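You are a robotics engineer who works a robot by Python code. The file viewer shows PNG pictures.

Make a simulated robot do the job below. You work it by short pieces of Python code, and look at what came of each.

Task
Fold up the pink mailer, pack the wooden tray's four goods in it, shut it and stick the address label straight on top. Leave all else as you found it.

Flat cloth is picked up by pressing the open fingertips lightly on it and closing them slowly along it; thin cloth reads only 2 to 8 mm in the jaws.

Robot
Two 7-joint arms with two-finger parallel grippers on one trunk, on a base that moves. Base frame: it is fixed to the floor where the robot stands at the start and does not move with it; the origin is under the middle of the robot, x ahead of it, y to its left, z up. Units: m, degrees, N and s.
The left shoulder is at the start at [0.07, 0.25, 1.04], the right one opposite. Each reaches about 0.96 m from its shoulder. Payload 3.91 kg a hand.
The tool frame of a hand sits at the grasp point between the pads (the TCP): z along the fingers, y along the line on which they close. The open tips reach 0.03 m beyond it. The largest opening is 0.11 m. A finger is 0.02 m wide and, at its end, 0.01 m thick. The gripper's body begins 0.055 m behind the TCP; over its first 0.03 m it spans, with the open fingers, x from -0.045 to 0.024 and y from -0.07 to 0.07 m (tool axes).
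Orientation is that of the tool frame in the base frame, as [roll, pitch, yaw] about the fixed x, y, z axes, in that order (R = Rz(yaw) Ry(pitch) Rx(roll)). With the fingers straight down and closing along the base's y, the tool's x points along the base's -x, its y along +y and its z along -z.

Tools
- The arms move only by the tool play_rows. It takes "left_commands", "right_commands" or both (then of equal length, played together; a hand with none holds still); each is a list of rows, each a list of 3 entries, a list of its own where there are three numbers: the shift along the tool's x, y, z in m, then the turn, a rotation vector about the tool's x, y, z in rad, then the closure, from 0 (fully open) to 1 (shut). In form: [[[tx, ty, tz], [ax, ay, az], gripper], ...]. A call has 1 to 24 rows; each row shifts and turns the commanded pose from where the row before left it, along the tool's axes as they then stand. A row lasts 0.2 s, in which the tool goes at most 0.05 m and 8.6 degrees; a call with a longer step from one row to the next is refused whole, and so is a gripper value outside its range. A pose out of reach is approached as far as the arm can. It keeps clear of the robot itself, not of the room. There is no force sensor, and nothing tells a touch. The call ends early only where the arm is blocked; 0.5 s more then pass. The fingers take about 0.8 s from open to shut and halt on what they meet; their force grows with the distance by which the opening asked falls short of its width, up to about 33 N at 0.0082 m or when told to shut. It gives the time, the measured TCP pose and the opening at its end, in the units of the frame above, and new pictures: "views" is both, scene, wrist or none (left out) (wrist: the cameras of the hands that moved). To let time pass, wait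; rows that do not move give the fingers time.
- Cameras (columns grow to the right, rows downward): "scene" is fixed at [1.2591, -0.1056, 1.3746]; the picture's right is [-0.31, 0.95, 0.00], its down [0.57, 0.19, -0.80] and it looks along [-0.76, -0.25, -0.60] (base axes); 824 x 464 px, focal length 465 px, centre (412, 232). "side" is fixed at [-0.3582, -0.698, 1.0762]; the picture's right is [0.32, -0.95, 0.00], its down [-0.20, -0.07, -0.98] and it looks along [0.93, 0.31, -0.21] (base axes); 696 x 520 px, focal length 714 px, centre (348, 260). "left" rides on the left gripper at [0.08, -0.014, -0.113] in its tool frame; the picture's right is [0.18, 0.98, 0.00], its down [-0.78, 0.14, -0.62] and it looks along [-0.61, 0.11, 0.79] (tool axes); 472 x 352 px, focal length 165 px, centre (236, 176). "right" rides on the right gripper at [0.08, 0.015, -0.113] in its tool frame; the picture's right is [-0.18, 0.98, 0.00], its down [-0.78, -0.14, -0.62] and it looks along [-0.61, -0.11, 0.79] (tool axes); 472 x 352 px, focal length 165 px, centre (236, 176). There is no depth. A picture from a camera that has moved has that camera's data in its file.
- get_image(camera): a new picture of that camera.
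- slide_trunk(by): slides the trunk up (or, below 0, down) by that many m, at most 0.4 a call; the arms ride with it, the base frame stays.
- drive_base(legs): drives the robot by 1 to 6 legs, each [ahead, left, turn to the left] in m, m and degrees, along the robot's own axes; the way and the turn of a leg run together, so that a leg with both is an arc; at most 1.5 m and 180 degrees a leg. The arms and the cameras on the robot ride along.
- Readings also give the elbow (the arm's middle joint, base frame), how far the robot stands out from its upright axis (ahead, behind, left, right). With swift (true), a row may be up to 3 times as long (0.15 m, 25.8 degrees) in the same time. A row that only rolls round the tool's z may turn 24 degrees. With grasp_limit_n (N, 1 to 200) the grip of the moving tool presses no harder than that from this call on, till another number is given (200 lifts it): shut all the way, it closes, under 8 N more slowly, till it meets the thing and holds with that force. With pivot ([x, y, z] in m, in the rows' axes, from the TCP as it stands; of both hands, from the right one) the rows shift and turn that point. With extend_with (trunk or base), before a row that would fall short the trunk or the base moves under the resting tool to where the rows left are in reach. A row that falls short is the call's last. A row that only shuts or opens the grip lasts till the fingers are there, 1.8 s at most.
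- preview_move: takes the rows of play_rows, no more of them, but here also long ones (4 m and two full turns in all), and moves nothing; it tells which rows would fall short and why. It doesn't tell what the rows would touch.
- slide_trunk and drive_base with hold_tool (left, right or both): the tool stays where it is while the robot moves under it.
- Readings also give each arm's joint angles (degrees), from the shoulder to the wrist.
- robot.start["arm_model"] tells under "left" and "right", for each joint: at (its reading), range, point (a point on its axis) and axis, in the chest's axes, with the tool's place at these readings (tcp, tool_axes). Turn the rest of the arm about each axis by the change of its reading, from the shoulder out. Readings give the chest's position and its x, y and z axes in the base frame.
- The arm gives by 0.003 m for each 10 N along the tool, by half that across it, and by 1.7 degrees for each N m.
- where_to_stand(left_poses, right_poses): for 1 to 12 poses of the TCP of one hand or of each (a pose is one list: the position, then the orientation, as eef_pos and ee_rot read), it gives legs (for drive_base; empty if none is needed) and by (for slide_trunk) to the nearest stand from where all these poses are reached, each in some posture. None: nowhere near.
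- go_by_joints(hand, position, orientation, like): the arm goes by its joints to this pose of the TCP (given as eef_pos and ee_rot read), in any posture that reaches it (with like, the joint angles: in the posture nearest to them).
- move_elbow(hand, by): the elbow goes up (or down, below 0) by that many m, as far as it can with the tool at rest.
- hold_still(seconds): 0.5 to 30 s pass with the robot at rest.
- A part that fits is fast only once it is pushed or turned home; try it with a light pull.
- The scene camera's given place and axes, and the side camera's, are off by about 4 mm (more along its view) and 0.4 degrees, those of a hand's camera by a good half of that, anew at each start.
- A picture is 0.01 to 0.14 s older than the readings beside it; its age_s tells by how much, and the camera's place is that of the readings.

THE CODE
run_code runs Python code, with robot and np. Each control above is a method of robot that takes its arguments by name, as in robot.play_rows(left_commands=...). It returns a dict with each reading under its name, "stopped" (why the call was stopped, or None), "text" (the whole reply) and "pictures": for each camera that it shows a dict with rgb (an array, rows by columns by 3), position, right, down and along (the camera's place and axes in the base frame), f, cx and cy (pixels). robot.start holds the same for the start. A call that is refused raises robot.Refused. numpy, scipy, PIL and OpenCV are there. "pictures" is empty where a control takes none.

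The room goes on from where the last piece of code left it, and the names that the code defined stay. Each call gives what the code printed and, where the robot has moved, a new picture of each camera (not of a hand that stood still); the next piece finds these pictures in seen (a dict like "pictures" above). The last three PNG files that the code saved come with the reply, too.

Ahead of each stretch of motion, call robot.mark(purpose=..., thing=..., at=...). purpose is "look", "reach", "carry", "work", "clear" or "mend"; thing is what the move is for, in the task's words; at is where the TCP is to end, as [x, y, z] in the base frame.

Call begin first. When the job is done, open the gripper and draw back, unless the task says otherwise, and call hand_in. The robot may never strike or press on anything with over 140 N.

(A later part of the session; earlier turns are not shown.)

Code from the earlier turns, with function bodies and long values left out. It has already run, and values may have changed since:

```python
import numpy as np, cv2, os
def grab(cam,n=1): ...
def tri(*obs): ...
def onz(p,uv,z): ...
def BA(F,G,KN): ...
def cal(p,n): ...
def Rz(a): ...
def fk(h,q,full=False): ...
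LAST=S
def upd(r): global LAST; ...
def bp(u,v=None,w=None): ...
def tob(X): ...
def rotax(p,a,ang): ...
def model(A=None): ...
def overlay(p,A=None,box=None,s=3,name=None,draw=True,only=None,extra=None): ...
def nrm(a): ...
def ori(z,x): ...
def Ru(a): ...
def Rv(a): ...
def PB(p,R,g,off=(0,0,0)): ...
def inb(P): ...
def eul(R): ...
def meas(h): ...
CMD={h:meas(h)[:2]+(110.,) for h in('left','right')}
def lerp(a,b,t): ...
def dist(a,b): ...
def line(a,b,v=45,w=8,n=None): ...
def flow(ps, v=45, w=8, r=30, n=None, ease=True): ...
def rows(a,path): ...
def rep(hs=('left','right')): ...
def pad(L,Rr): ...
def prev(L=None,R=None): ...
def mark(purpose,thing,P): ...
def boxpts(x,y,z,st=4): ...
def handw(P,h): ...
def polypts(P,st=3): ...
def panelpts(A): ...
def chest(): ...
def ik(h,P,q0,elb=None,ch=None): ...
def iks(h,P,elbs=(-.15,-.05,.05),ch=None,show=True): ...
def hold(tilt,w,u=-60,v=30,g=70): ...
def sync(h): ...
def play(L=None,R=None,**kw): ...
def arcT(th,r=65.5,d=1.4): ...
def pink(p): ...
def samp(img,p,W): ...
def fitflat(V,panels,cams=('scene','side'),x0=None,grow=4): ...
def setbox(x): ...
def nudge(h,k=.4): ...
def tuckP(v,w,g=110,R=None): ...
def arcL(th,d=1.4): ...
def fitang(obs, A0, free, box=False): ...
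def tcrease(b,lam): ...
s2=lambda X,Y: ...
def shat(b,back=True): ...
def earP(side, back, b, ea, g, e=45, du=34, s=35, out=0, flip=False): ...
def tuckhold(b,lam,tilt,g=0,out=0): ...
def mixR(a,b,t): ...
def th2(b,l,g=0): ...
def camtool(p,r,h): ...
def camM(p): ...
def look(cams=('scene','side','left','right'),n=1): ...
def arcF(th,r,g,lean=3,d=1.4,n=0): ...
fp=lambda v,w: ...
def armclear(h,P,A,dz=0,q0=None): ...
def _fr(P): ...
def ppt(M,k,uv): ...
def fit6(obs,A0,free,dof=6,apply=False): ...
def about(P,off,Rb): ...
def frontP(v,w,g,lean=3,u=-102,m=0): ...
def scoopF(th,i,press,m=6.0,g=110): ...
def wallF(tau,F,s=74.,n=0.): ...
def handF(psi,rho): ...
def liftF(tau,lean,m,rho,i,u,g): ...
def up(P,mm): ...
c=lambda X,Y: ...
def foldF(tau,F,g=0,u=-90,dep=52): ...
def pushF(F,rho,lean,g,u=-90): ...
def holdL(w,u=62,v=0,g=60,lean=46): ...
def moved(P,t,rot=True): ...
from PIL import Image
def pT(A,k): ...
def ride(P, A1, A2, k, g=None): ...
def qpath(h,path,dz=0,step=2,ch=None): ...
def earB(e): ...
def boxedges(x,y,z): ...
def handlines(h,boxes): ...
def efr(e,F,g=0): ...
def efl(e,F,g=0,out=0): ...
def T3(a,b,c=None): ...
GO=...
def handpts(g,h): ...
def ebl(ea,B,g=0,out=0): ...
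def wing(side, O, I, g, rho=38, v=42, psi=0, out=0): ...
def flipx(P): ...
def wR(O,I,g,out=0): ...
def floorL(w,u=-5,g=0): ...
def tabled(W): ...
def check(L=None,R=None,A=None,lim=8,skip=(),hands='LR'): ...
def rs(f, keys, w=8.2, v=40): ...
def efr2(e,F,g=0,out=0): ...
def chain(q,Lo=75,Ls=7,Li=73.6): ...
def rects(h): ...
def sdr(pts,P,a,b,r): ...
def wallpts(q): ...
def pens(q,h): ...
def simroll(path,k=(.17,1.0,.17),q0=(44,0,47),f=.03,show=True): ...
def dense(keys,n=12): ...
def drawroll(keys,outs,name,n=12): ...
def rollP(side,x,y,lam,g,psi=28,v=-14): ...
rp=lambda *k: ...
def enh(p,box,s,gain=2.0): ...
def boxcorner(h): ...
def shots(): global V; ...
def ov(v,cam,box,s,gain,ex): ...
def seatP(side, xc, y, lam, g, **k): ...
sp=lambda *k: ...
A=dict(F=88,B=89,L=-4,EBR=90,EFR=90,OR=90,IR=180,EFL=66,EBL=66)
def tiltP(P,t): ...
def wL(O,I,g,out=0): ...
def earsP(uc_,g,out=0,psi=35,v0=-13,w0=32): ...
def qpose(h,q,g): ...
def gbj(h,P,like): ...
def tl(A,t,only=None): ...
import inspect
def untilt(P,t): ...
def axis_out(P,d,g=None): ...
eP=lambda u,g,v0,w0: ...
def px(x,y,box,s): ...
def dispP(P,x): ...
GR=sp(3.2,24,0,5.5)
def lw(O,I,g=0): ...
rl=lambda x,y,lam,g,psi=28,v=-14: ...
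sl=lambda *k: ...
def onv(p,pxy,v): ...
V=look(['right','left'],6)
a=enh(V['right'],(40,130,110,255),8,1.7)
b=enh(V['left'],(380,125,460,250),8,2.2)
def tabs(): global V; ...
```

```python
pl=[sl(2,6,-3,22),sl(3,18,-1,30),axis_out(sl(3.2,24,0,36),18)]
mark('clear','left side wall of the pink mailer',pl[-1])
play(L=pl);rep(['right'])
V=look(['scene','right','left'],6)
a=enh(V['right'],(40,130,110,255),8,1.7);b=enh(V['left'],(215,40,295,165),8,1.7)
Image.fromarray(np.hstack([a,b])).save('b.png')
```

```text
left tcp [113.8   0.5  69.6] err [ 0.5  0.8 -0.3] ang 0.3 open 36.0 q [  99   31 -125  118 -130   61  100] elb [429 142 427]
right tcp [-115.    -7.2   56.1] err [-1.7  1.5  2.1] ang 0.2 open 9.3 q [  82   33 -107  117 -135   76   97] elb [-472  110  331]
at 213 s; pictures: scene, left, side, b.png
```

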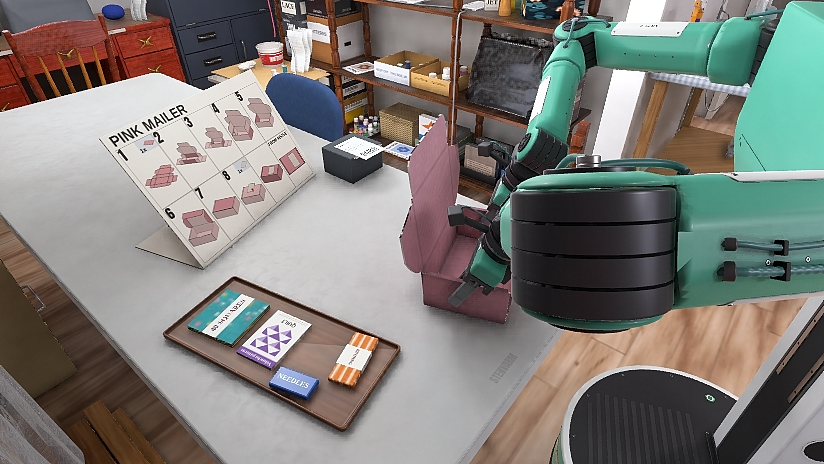

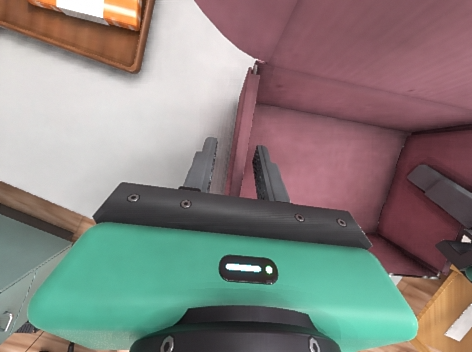

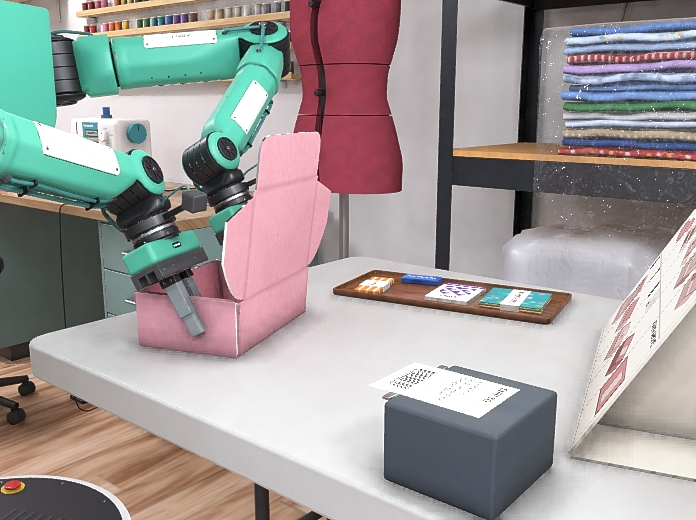

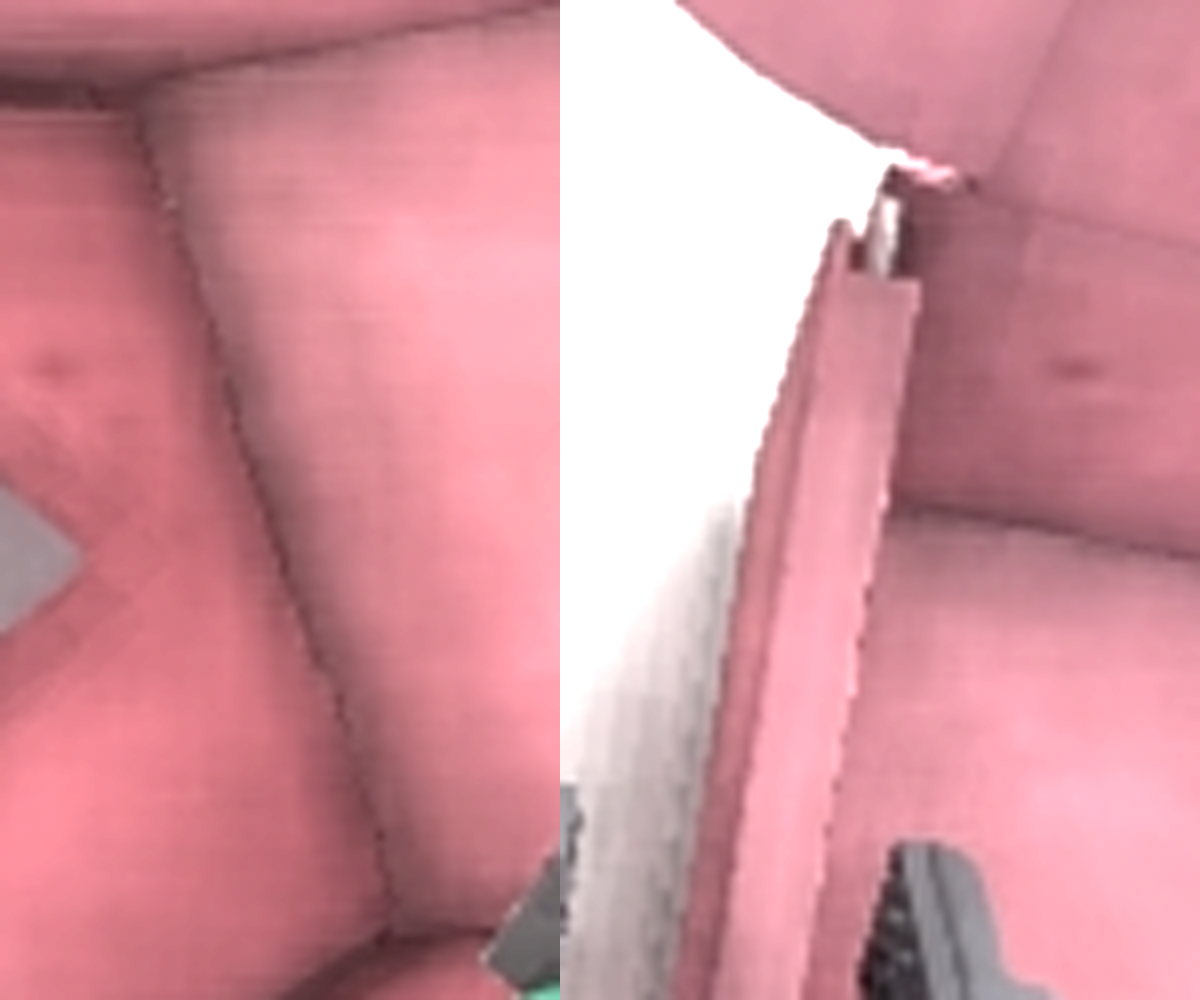

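```python
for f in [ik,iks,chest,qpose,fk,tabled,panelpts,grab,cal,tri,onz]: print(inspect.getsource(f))
print({k:np.round([tob(np.array(p)) for p in v],0).tolist() for k,v in GO.items()})
print(chest(),LAST['text'])
```

```text
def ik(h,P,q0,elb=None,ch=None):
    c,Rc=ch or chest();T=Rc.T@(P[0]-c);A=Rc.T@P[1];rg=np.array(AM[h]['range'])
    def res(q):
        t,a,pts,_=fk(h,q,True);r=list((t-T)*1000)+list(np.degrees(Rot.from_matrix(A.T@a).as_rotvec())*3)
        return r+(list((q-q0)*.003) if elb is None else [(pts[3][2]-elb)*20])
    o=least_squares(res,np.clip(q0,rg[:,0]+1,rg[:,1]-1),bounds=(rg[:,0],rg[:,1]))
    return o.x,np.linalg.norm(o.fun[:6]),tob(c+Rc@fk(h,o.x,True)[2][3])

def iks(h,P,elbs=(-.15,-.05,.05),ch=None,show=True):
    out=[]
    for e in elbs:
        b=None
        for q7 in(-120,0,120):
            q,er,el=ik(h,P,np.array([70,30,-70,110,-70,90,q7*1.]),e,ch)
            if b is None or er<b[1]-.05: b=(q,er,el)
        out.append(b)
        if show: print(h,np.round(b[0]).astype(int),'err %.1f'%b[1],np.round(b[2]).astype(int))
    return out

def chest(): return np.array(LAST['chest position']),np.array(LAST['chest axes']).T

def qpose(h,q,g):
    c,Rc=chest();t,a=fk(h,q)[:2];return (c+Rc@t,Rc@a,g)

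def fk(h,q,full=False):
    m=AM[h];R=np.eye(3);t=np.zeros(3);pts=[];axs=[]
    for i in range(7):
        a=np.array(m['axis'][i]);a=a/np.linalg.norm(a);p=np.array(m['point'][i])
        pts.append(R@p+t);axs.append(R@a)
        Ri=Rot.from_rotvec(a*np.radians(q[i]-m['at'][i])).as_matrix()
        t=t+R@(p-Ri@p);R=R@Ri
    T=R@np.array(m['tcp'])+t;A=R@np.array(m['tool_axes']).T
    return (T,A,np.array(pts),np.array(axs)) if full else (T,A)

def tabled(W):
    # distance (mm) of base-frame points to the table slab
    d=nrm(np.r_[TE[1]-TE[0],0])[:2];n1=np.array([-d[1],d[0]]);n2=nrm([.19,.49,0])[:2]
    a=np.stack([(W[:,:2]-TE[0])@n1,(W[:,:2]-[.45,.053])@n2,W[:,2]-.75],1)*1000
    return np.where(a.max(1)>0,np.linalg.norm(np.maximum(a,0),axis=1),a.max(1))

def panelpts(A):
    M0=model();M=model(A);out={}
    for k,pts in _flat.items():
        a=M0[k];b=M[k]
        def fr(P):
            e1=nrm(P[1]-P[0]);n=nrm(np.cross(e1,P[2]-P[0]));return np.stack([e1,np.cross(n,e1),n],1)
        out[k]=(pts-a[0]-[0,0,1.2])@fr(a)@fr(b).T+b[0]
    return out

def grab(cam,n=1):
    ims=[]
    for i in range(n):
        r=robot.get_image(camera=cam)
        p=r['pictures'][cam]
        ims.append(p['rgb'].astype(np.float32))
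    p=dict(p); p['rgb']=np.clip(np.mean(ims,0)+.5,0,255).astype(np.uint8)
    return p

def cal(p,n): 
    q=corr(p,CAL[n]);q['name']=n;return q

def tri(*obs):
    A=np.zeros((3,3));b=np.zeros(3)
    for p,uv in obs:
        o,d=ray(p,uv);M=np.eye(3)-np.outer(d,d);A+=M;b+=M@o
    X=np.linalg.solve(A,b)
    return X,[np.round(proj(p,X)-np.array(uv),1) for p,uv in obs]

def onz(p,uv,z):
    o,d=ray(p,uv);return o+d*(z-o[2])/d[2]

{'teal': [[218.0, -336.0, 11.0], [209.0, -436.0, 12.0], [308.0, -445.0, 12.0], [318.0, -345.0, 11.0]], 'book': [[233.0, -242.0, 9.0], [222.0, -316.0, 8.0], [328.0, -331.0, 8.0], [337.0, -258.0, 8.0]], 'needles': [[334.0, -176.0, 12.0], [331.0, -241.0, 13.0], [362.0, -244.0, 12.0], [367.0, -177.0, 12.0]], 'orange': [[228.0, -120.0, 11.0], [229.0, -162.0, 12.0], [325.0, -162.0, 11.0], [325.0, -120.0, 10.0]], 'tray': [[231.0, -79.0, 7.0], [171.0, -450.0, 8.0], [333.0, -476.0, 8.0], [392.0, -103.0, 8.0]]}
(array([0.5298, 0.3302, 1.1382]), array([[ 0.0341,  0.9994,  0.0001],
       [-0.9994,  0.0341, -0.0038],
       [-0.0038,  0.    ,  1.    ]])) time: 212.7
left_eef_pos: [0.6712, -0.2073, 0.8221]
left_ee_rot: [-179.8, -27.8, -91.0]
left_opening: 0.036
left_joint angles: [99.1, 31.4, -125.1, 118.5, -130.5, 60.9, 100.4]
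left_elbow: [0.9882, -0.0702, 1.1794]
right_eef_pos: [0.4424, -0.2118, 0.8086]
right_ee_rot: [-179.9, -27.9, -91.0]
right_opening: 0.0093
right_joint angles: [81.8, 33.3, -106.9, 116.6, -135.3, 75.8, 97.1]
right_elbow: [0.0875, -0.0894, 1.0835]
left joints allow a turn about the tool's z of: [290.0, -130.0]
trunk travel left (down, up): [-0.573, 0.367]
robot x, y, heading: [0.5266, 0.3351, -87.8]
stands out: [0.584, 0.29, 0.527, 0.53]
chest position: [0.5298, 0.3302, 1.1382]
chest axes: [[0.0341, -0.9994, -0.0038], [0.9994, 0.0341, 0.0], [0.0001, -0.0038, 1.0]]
at 213 s; pictures: none, as the robot has not moved
```

```python
def gpose(u,v,wt,camdir,pitch,g):
    # camdir: direction (deg in the u-v plane) of the camera's side; the fingers lean toward it by pitch; wt: height of the lowest tip edge
    c=np.array([np.cos(np.radians(camdir)),np.sin(np.radians(camdir)),0]);p=np.radians(pitch)
    z=c*np.sin(p)+np.array([0,0,-np.cos(p)]);xx=c*np.cos(p)+np.array([0,0,np.sin(p)])
    return PB((u,v,wt+10*abs(np.sin(p))),ori(z,xx),g,off=(0,0,30))
def flapP(side,D,L,g,s=42,t=92,phi=45,out=0,cam=1):
    # pinch of a dust flap, fingers coming in phi degrees off the end-on line, from the tuck's side
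    ph=np.radians(phi);z=np.array([-side*np.cos(ph),np.sin(ph),0]);xx=cam*np.array([-side*np.sin(ph),-np.cos(ph),0])
    P=PB(np.array([side*(104.5+s),-151-t,-1.3])-z*out,ori(z,xx),g,off=(0,0,30));n='DL' if side>0 else 'DR'
    return ride(P,{},{'B':A['B'],'L':L,n:D},n)
def tuckP(T,L,g,u=20,s=28,psi=0,out=0,cam=1):
    ps=np.radians(psi);z=np.array([-np.sin(ps),np.cos(ps),0]);xx=cam*np.array([np.cos(ps),np.sin(ps),0])
    P=PB(np.array([u,-297-s,-1.3])-z*out,ori(z,xx),g,off=(0,0,30))
    return ride(P,{},{'B':A['B'],'L':L,'T':T},'T')
A.update(B=87.5,F=88,L=-4,OL=90,IL=180,EFL=90,EBL=90)
c0,Rc0=chest()
def stand(d,dz=0): return (c0+Rc0[:,0]*[1,1,0]*d+[0,0,dz],Rc0)
ch=stand(.10)
tests={'teal':gpose(263,-390,1,-95.5,20,110),'tealpl':gpose(35,-10,1,-90,20,110),'book':gpose(280,-287,1,-8,0,90),'bookpl':gpose(35,-8,12,0,0,90),
'book-':gpose(280,-287,1,172,0,90),'bookpl-':gpose(35,-8,12,180,0,90),'orange':gpose(277,-141,1,0,0,60),'orpl':gpose(-58,-8,1,90,0,60),'orpl-':gpose(-58,-8,1,-90,20,60)}
for k,P in tests.items():
    print(k);iks('left',P,elbs=(-.12,0),ch=ch)
```

```text
teal
left [  70   23  -75   48 -113   63   17] err 0.0 [382  34 264]
left [  92   18 -134   48  -62   41   16] err 0.0 [352   2 384]
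tealpl
left [  71   26 -101  122 -135   86   98] err 0.0 [401  44 264]
left [  91   19 -122  122 -128   69  113] err 0.0 [357   4 384]
book
left [  69   29  -75   59 -107   84  107] err 0.0 [419  54 264]
left [  92   26 -124   59  -70   63  107] err 0.0 [402  23 384]
bookpl
left [  63   26  -85  113 -115   93  172] err 0.1 [399  61 221]
left [  63   26  -85  113 -115   93  172] err 0.4 [399  61 223]
book-
left [  69   29  -75   59 -107   84  -73] err 0.0 [419  54 264]
left [  92   26 -124   59  -70   63  -73] err 0.0 [402  23 384]
bookpl-
left [  71   26  -93  113 -110   86   -5] err 0.0 [401  43 264]
left [  91   22 -116  113 -100   66    0] err 0.0 [372  10 384]
orange
left [  64   47  -78   95 -108   84  134] err 0.0 [517 138 264]
left [  92   45 -117   95  -91   64  137] err 0.0 [507  99 384]
orpl
left [  72   13  -97  104 -109   84  -90] err 0.0 [310  10 264]
left [  91    7 -117  104  -96   64  -85] err 0.0 [275 -16 384]
orpl-
left [  73   12 -102  113 -131   87  104] err 0.0 [304   9 264]
left [  91    5 -119  113 -122   70  116] err 0.0 [259 -17 384]
at 213 s; pictures: none, as the robot has not moved
```

```python
def seq(h,Ps,q0,e,ch):
    q=np.array(q0,float)
    for P in Ps:
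        q,er,el=ik(h,P,q,e,ch);print('  ',np.round(q).astype(int),'err %.1f'%er,np.round(el).astype(int))
for d in(.10,):
    ch=stand(d)
    for cam in(1,-1):
        print('tuck cam',cam)
        Ps=[tuckP(T,-4,0,u=15,psi=35,cam=cam) for T in(0,30,60,90,112)]
        q0=iks('left',Ps[0],elbs=(-.1,),ch=ch,show=False)[0][0];seq('left',Ps,q0,-.1,ch)
    for side,h in((1,'left'),(-1,'right')):
      for cam in(1,-1):
        print('flap',h,cam,np.round(inb(flapP(side,0,-4,0,cam=cam))[1][:,0],2))
        Ps=[flapP(side,D,L,0,cam=cam) for D,L in[(0,-4),(45,-4),(92,-4),(92,20),(92,48)]]
        q0=iks(h,Ps[0],elbs=(-.1,),ch=ch,show=False)[0][0];seq(h,Ps,q0,-.1,ch)
```

```text
tuck cam 1
   [ 72  32 -59 103 -81  84 158] err 0.0 [435  57 284]
   [  70   39  -63  123 -107   71  159] err 0.0 [475  87 284]
   [  69   45  -76  137 -148   59  168] err 0.0 [505 114 284]
   [   5   13  -27  138 -164   50   96] err 0.3 [305 334  -4]
   [  -1   17  -29  130 -164   17   81] err 0.1 [333 377   0]
tuck cam -1
   [ 72  32 -59 103 -81  84 -22] err 0.0 [435  57 284]
   [  70   39  -63  123 -107   71  -21] err 0.0 [475  87 284]
   [  69   45  -76  137 -148   59  -12] err 0.0 [505 114 284]
   [   5   13  -27  138 -164   50  -84] err 0.3 [305 334  -4]
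   [  -1   17  -29  130 -164   17  -99] err 0.1 [333 377   0]
flap left 1 [-0.71 -0.08  0.7 ]
   [ 64  54 -66 105 -67  69 -48] err 0.0 [548 169 285]
   [  60   60  -65  132 -113   60   24] err 0.0 [569 204 285]
   [  72   37  -80  137 -140  102   89] err 0.0 [463  77 284]
   [  99   20 -131  144 -164  106  134] err 6.4 [366  10 429]
   [  99    0 -147  139 -164  115  158] err 61.5 [232 -16 434]
flap left -1 [ 0.71  0.08 -0.7 ]
   [ 64  54 -66 105 -67  69 132] err 0.0 [548 169 285]
   [ 128   48 -147  125  -62   13  172] err 34.7 [526 170 542]
   [  72   37  -80  137   40 -102   89] err 0.0 [463  77 284]
   [  74   33 -108  144    1 -110  105] err 6.5 [441  61 282]
   [  58   32 -123  134  -51 -115  103] err 0.1 [432 101 191]
flap right 1 [ 0.71 -0.08  0.7 ]
   [ 63  56 -65 111 -71  64 -40] err 0.0 [-587  128  285]
   [  61   58  -67  135 -121   62   36] err 0.0 [-595  139  285]
   [  72   32  -82  136 -140  108   97] err 0.0 [-456   15  284]
   [  90   19 -121  143 -162  115  130] err 0.3 [-373  -31  376]
   [ 104  -17 -147  136 -141  115  172] err 55.5 [-132   -8  461]
flap right -1 [-0.71  0.08 -0.7 ]
   [ 63  56 -65 111 -71  64 140] err 0.0 [-587  128  285]
   [ 128   48 -147  126  -58   12  172] err 51.6 [-552  115  544]
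   [  72   32  -82  136   40 -108   97] err 0.0 [-456   15  284]
   [  42   28  -80  143  -17 -115   77] err 0.5 [-436  103  122]
   [  45   29 -110  132  -57 -115   92] err 0.1 [-441   99  130]
at 213 s; pictures: none, as the robot has not moved
```

```python
for d,dz in((0,0),(-.06,-.08)):
    ch=stand(d,dz);print('== stand',d,dz)
    Ps=[tuckP(T,-4,0,u=15,psi=30,cam=-1) for T in(0,30,60,90,112)]
    q0=iks('left',Ps[0],elbs=(-.12,),ch=ch,show=False)[0][0];seq('left',Ps,q0,-.12,ch)
    for side,h in((1,'left'),(-1,'right')):
        print('flap',h)
        Ps=[flapP(side,D,L,0,phi=55) for D,L in[(0,-4),(45,-4),(92,-4),(92,25),(92,52)]]
        q0=iks(h,Ps[0],elbs=(-.12,),ch=ch,show=False)[0][0];seq(h,Ps,q0,-.12,ch)
```

```text
== stand 0 0
   [ 70  18 -48  81 -93 100 -34] err 0.0 [347 122 264]
   [  68   30  -57  105 -109   79  -33] err 0.0 [418 156 264]
   [  67   39  -69  121 -142   59  -24] err 0.0 [468 192 264]
   [  14    7  -24  124 -164   49  -87] err 0.2 [262 368   4]
   [   9   11  -27  117 -164   16  -98] err 0.1 [292 404  -1]
flap left
   [ 66  39 -58  85 -79  86 -49] err 0.0 [470 194 264]
   [  64   46  -60  110 -105   75   12] err 0.0 [506 230 264]
   [  68   33  -68  116 -131   98   71] err 0.0 [438 169 264]
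   [  87   36 -111  133 -164   89  107] err 0.3 [455 159 360]
   [  99    2 -147  127 -164  113  155] err 32.3 [241  84 431]
flap right
   [ 65  41 -59  91 -80  82 -41] err 0.0 [-516  158  264]
   [  64   45  -61  114 -110   75   21] err 0.0 [-540  178  264]
   [  69   30  -69  117 -132  102   78] err 0.0 [-451  116  264]
   [  80   32 -104  132 -164   99  107] err 0.1 [-456  104  321]
   [  98   -1 -147  126 -164  115  157] err 12.7 [-246   60  422]
== stand -0.06 -0.08
   [  75    4  -29   62 -110  115  -43] err 0.0 [252 152 219]
   [  69   17  -40   91 -114   94  -43] err 0.0 [340 180 184]
   [  68   31  -55  111 -131   66  -38] err 0.0 [425 222 184]
   [  41   24  -40  118 -164   50  -57] err 0.6 [378 294  35]
   [  24   11  -27  113 -164   24  -90] err 0.2 [293 371 -49]
flap left
   [ 68  25 -40  70 -91 104 -51] err 0.0 [392 203 184]
   [  66   36  -48   98 -105   88    5] err 0.0 [453 242 184]
   [  69   25  -54  105 -131  107   58] err 0.0 [389 201 184]
   [  68   37  -73  127 -160   92   77] err 0.0 [455 244 184]
   [ 113    6 -147  128 -164   99  152] err 20.4 [264 170 448]
flap right
   [ 68  29 -43  77 -88  99 -43] err 0.0 [-449  174  184]
   [  66   36  -49  102 -108   88   14] err 0.0 [-491  198  184]
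   [  69   23  -55  105 -133  111   65] err 0.0 [-407  157  184]
   [  69   32  -75  126 -162  101   82] err 0.0 [-461  180  184]
   [ 111    3 -147  127 -164  104  154] err 0.3 [-273  138  435]
at 213 s; pictures: none, as the robot has not moved
```

```python
def tuckR(T,L,g,u=-72,s=36,psi=78,out=0,cam=1):
    ps=np.radians(psi);z=np.array([np.sin(ps),np.cos(ps),0]);xx=cam*np.array([-np.cos(ps),np.sin(ps),0])
    P=PB(np.array([u,-297-s,-1.3])-z*out,ori(z,xx),g,off=(0,0,30))
    return ride(P,{},{'B':A['B'],'L':L,'T':T},'T')
for d,dz in((.10,0),(.07,-.04)):
    ch=stand(d,dz);print('== stand',d,dz)
    print('teal');iks('left',gpose(263,-390,1,-95.5,20,110),elbs=(-.12,),ch=ch)
    for side,h in((1,'left'),(-1,'right')):
        print('flap',h)
        Ps=[flapP(side,D,L,0,phi=84) for D,L in[(0,-4),(45,-4),(92,-4),(92,25),(92,48)]]
        q0=iks(h,Ps[0],elbs=(-.12,),ch=ch,show=False)[0][0];seq(h,Ps,q0,-.12,ch)
    for cam in(1,-1):
        print('tuckR',cam,np.round(inb(tuckR(0,48,0,cam=cam))[1][:,0],2))
        Ps=[tuckR(T,48,0,cam=cam) for T in(0,45,92)]
        q0=iks('right',Ps[0],elbs=(-.12,),ch=ch,show=False)[0][0];seq('right',Ps,q0,-.12,ch)
```

```text
== stand 0.1 0
teal
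left [  70   23  -75   48 -113   63   17] err 0.0 [382  34 264]
flap left
   [ 67  36 -60 106 -95 107 -28] err 0.0 [461  82 264]
   [ 67  37 -61 114 -98 107  24] err 0.0 [464  85 264]
   [  68   31  -64  115 -101  111   77] err 0.0 [432  62 264]
   [  68   37  -78  139 -132  103   91] err 0.0 [465  86 264]
   [  83   29 -118  144 -164  103  119] err 8.9 [421  37 335]
flap right
   [ 67  37 -60 108 -95 106 -20] err 0.0 [-485   39  264]
   [ 67  36 -62 116 -98 107  32] err 0.0 [-483   38  264]
   [  68   30  -64  116 -101  111   85] err 0.0 [-444   16  264]
   [  69   32  -80  138 -132  108  100] err 0.0 [-457   22  264]
   [  76   26 -111  144 -164  113  119] err 0.0 [-415   -5  289]
tuckR 1 [-0.21 -0.7  -0.69]
   [ 43  67 -70 138 -57  11  70] err 0.0 [-631  219  265]
   [ 45  67 -84 136  37  12 -76] err 0.0 [-630  217  265]
   [  54   62 -100  126   38   31 -126] err 0.0 [-612  179  265]
tuckR -1 [0.21 0.7  0.69]
   [  43   67  -70  138  -57   11 -109] err 0.0 [-631  219  265]
   [  45   67  -84  136 -143  -12  -76] err 0.0 [-630  217  265]
   [  54   62 -100  126 -142  -31 -126] err 0.0 [-612  179  265]
== stand 0.07 -0.04
teal
left [  70   17  -59   38 -124   70    9] err 0.0 [340  49 224]
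flap left
   [ 68  31 -53  99 -97 115 -30] err 0.0 [433  93 224]
   [ 68  32 -54 108 -98 114  21] err 0.0 [439  97 224]
   [ 71  29 -60 109 -99 115  74] err 0.0 [416  77 240]
   [  68   36  -69  135 -128  107   85] err 0.0 [455 109 224]
   [  69   37  -93  144 -164  105   97] err 4.7 [461 114 224]
flap right
   [ 67  32 -54 102 -96 114 -22] err 0.0 [-460   53  224]
   [ 67  32 -55 110 -98 114  29] err 0.0 [-460   53  224]
   [ 71  28 -60 111 -99 115  81] err 0.0 [-430   34  239]
   [  69   31  -71  134 -128  112   93] err 0.0 [-451   49  224]
   [  70   30  -95  143 -162  113  105] err 0.0 [-443   44  224]
tuckR 1 [-0.21 -0.7  -0.69]
   [ 45  65 -63 136 -64  17  85] err 0.0 [-626  234  225]
   [ 45  66 -75 136  11   9 -43] err 0.0 [-629  241  225]
   [  52   63  -89  127   31   26 -112] err 0.0 [-616  213  225]
tuckR -1 [0.21 0.7  0.69]
   [ 45  65 -63 136 -64  17 -95] err 0.0 [-626  234  225]
   [  27   63  -54  136  -42   12 -172] err 0.1 [-620  271  176]
   [  52   63  -89  127 -149  -26 -112] err 0.0 [-616  213  225]
at 213 s; pictures: none, as the robot has not moved
```

```python
Lp=gpose(272,-165,95,-95.5,20,110)
pL=flow([CMD['left'],axis_out(CMD['left'],62,44),gpose(225,28,108,-92,24,80),gpose(278,-20,102,-94,21,110),Lp],r=45,v=45)
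Rp=gpose(-262,35,125,-90,20,30)
Ro=(GR[0],GR[1],22.)
pR=[Ro]+flow([Ro,axis_out(GR,78,30),Rp],r=35,v=42)
print(len(pL),len(pR))
check(L=pL,R=pR,A=A,lim=25)
prev(L=pL,R=pR)
```

```text
10 8
clear: {'L-R': (116.6, 0), 'L.f+/EFL': (19.6, 0), 'L.f+/EBL': (20.0, 0), 'L.f+/OL': (21.8, 1), 'L.f+/IL': (15.5, 0), 'L.f-/EFL': (19.2, 0), 'L.f-/EBL': (19.6, 0), 'L.f-/OL': (16.1, 0), 'L.f-/IL': (23.1, 0), 'R.f+/EFR': (11.0, 0), 'R.f+/EBR': (10.8, 0), 'R.f+/OR': (7.8, 0), 'R.f+/IR': (14.8, 0), 'R.f-/base': (24.0, 0), 'R.f-/EFR': (11.4, 0), 'R.f-/EBR': (11.2, 0), 'R.f-/OR': (14.2, 0), 'R.f-/IR': (7.2, 0), 'R.body/EFR': (21.7, 0), 'R.body/OR': (19.9, 0), 'R.body/IR': (20.0, 0), 'R.box/F': (22.5, 0), 'R.box/EFR': (13.8, 0), 'R.box/OR': (12.7, 0), 'R.box/IR': (12.7, 0)}
preview: every row is in reach
at 213 s; pictures: scene, side
```

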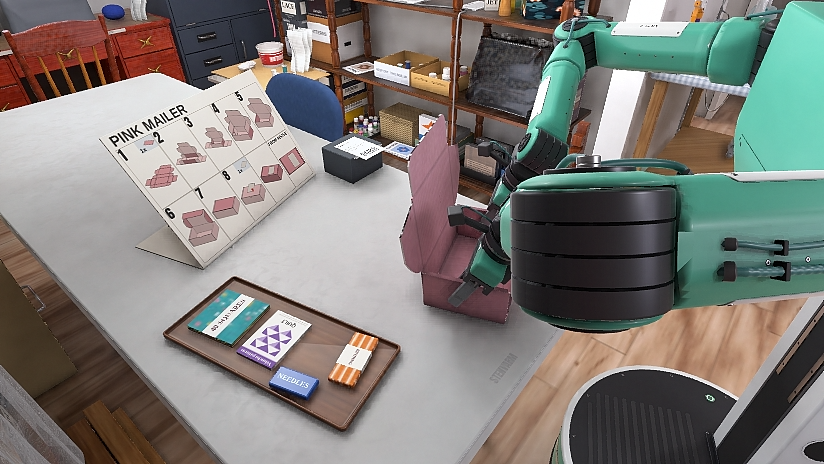

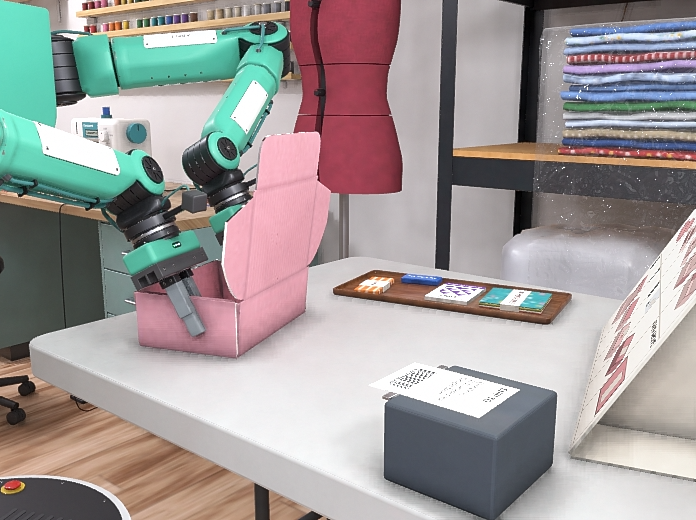

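```python
def dens(P0,p,n=3):
    out=[]
    for a,b in zip([P0]+p,p): out+=line(a,b,n=n)
    return out
check(L=dens(CMD['left'],pL)[4:],R=dens(CMD['right'],pR)[9:],A=A,lim=22)
mark('reach','pack of fabric squares on the wooden tray',gpose(263,-390,1,-95.5,20,110))
play(L=pL,R=pR)
r=upd(robot.drive_base(legs=[[0.10,0,0]]));print(r['text'][:900]);sync('left');sync('right');rep()
V=look(['scene','left','right','side'],4)
```

```text
clear: {'L-R': (134.4, 0), 'L.f+/EFL': (19.7, 0), 'L.f+/OL': (17.7, 0), 'L.f+/IL': (11.4, 0), 'R.f+/OR': (21.1, 0), 'R.f-/EFR': (16.1, 0), 'R.f-/OR': (11.4, 0), 'R.f-/IR': (7.7, 0)}
left tcp [ 272.4 -154.7  127.6] err [-0.5  0.   1. ] ang 0.2 open 109.7 q [ 102   42 -121   89  -94   52   42] elb [486 189 444]
right tcp [-262.2   46.2  156.7] err [-0.2  1.   0.1] ang 0.4 open 29.5 q [  92   61 -102  133 -117   77   79] elb [-611  232  394]
time: 217.6
left_eef_pos: [0.8316, -0.4643, 0.8798]
left_ee_rot: [179.9, -19.8, -96.2]
left_opening: 0.1097
left_joint angles: [102.2, 41.7, -120.6, 88.7, -93.8, 52.1, 41.5]
left_elbow: [1.0487, -0.1203, 1.1962]
right_eef_pos: [0.2976, -0.2554, 0.9097]
right_ee_rot: [-179.9, -20.0, -90.8]
right_opening: 0.0295
right_joint angles: [92.3, 60.9, -102.1, 132.6, -116.0, 76.9, 78.5]
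right_elbow: [-0.0481, -0.0658, 1.1465]
trunk travel left (down, up): [-0.575, 0.365]
robot x, y, heading: [0.5343, 0.2355, -88.0]
stands out: [0.769, 0.29, 0.589, 0.662]
chest position: [0.5325, 0.2328, 1.14]
chest axes: [[0.0342, -0.9994, -0.0034], [0.9994, 0.0342, 0.0002], [-0.0001, -0.0034, 1.0]]
left tcp [ 277.7 -254.3  127.3] err [0. 0. 0.] ang 0.0 open 109.7 q [ 102   42 -121   89  -94   52   42] elb [490  93 444]
right tcp [-259.1  -52.8  157.2] err [0. 0. 0.] ang 0.0 open 29.5 q [  92   61 -102  133 -116   77   78] elb [-607  132  394]
at 218 s; pictures: scene, right, left, side
```

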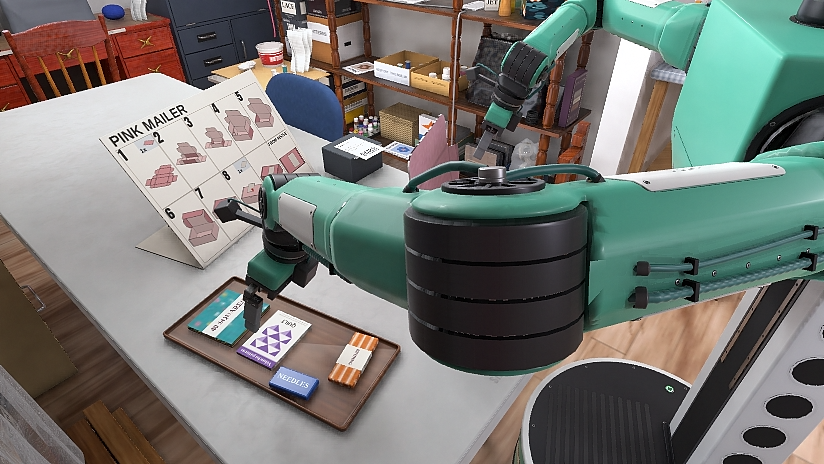

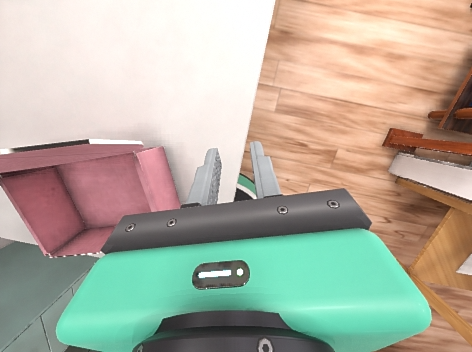

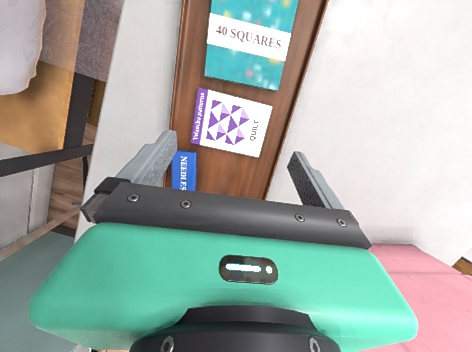

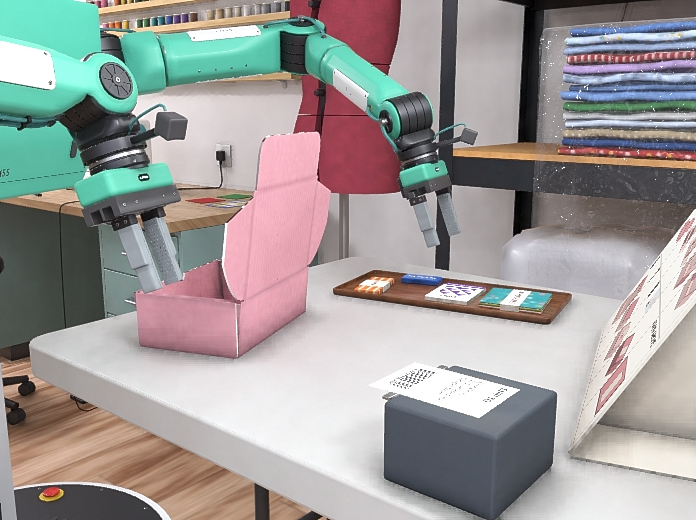

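```python
ex=[np.array(v) for k,v in GO.items()]
overlay(V['left'],A,(140,0,350,200),5,'a.png',draw=False,extra=ex)
overlay(V['right'],A,(0,110,240,280),4,'b.png',only=['base','F','B','OL','OR','IR','IL'])
overlay(V['side'],A,(110,120,360,380),4,'c.png',only=['base','F','B','OL','OR','L','T','DL','DR'])
```

```text
at 218 s; pictures: a.png, b.png, c.png
```

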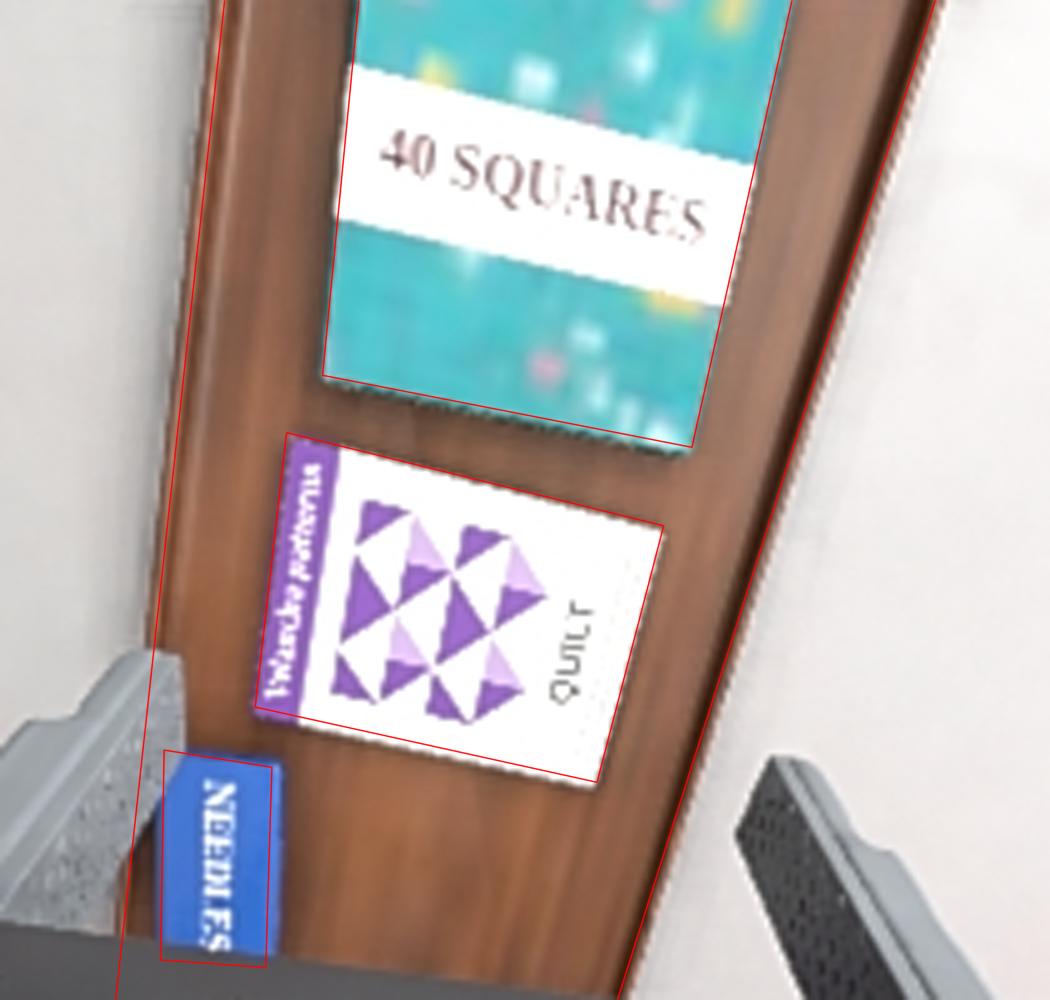

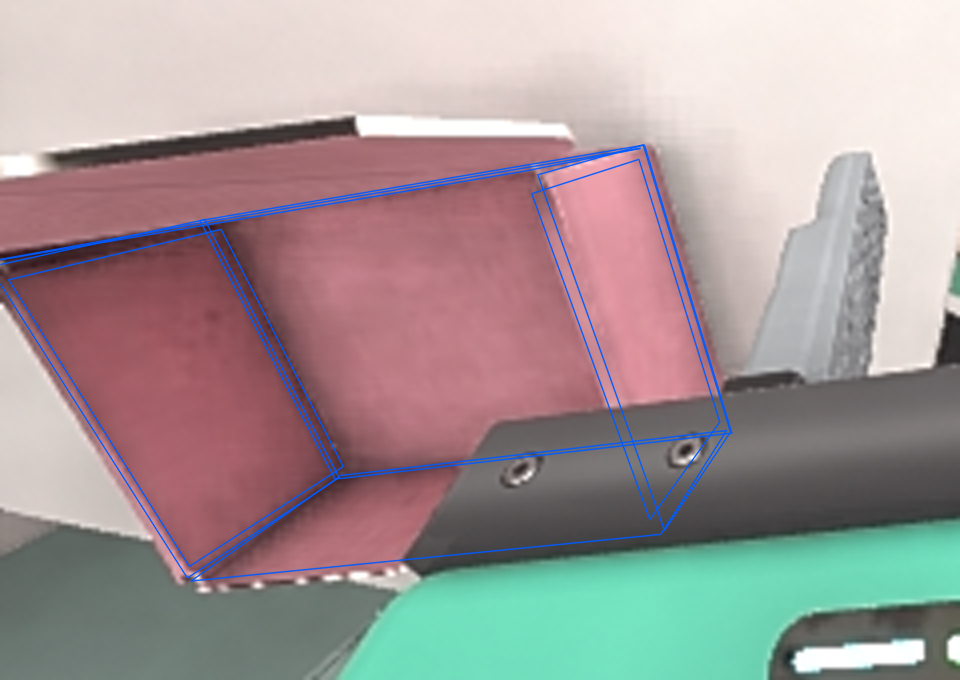

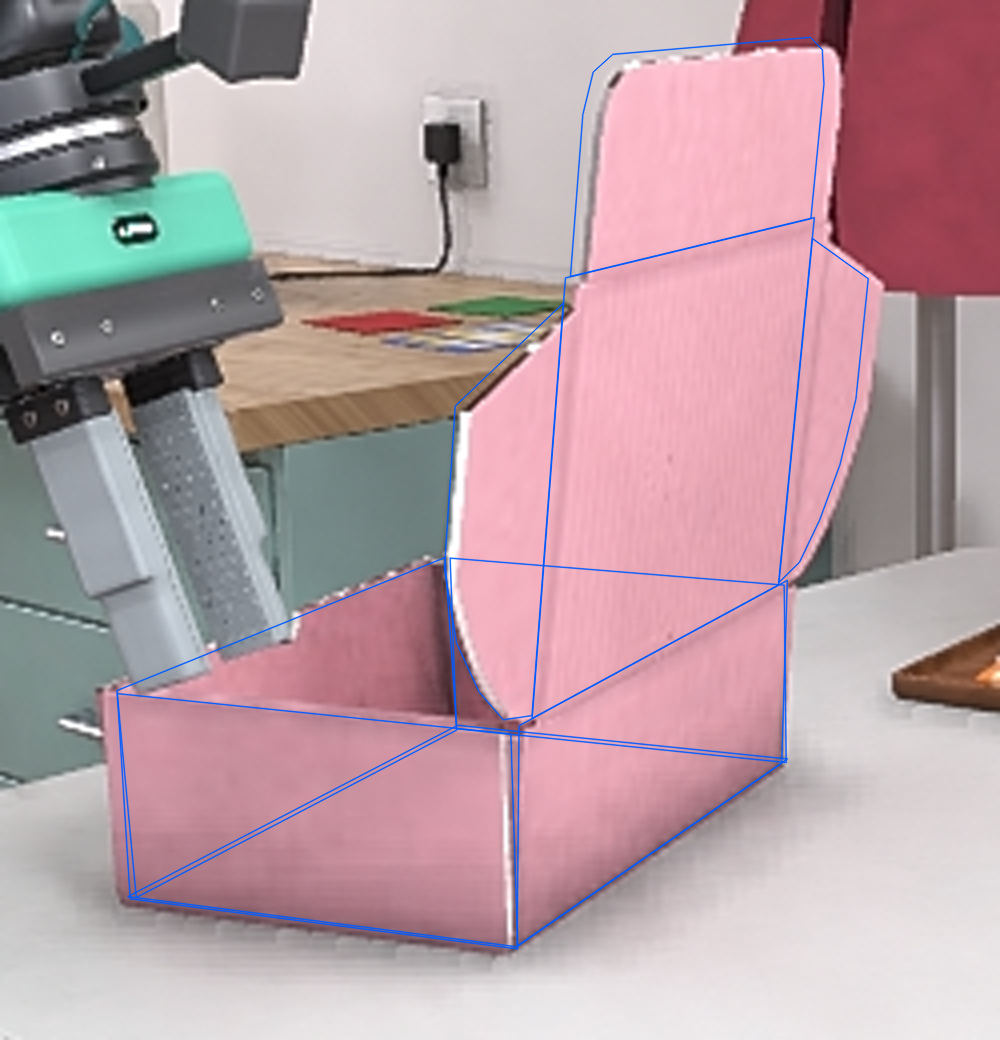

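```python
def gt(u,v,w,g,cd=-95.5,p=20): return gpose(u,v,w,cd,p,g)
T1=gt(264,-386,26,110)
pL=flow([CMD['left'],gt(265,-372,62,110),T1],r=35,v=42)
check(L=pL,A=A,lim=25,hands='L')
play(L=pL)
V=look(['scene','left'],4)
T0=gt(263.5,-390.5,1,110)
def padlines(P):
    p,R,g=P;return [[p+R@np.array([x,s*g/2+y*s,30])/1000 for x,y in[(-10,0),(10,0),(10,10),(-10,10)]] for s in(1,-1)]
overlay(V['left'],A,(100,20,380,220),4,'a.png',draw=False,extra=ex+padlines(T0)+padlines(meas('left')))
```

```text
clear: {'L-R': (451.4, 0)}
left tcp [ 265.2 -377.2   56.8] err [ 0.3 -1.4 -0.8] ang 0.2 open 109.7 q [  88   24 -114   52  -84   50   22] elb [388  20 365]
at 219 s; pictures: scene, left, side, a.png
```

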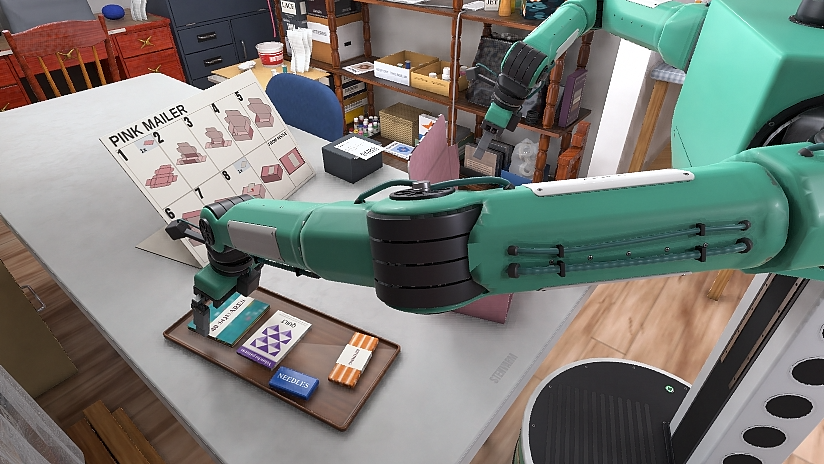

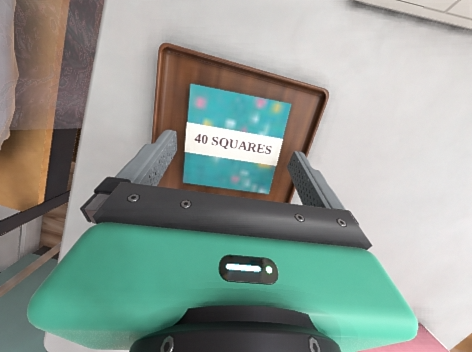

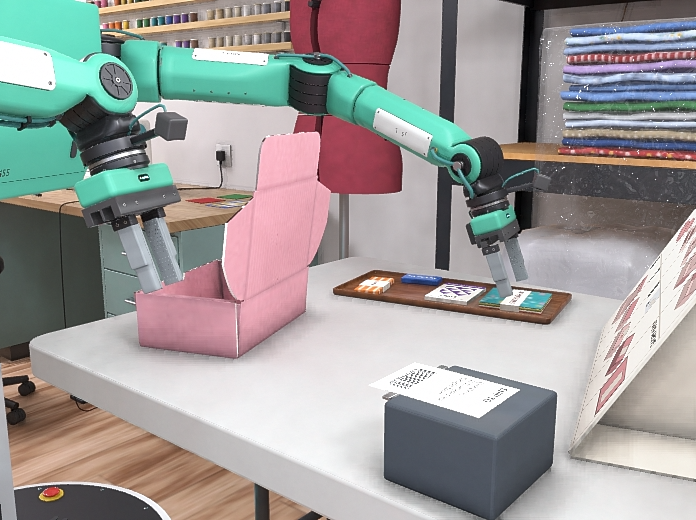

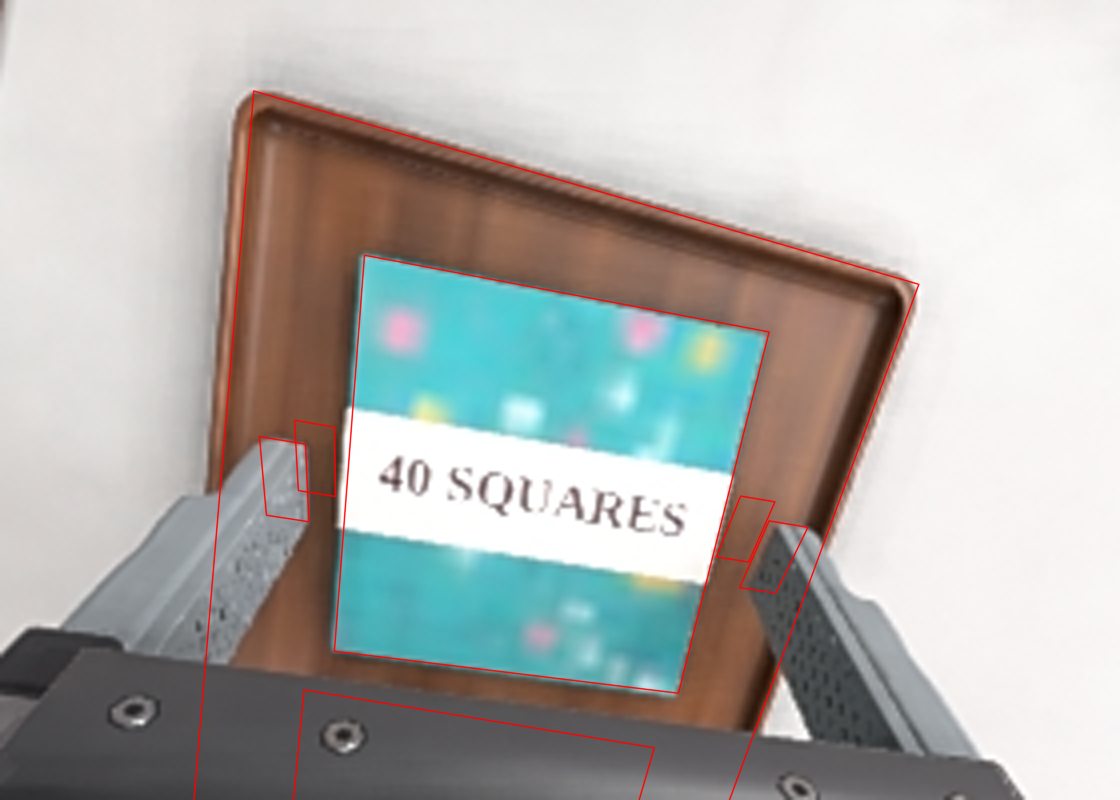

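```python
T0=gt(264.3,-390,1.5,110)
play(L=[gt(264.4,-389,11,110),T0])
play(L=[(T0[0],T0[1],60.)],grasp_limit_n=14)
V=look(['scene','left','side'],3)
overlay(V['left'],A,(100,20,380,220),4,'a.png',draw=False,extra=ex)
Image.fromarray(enh(V['side'],(460,260,570,330),9,1.0)).save('b.png')
```

```text
left tcp [ 264.4 -380.5   34.3] err [-0.9 -0.7  1.2] ang 0.3 open 109.7 q [  85   23 -113   49  -84   49   20] elb [379  16 348]
left tcp [ 264.4 -380.6   34.3] err [-0.9 -0.8  1.2] ang 0.2 open 99.4 q [  85   23 -113   48  -84   49   19] elb [379  16 348]
at 221 s; pictures: scene, left, side, a.png, b.png
```

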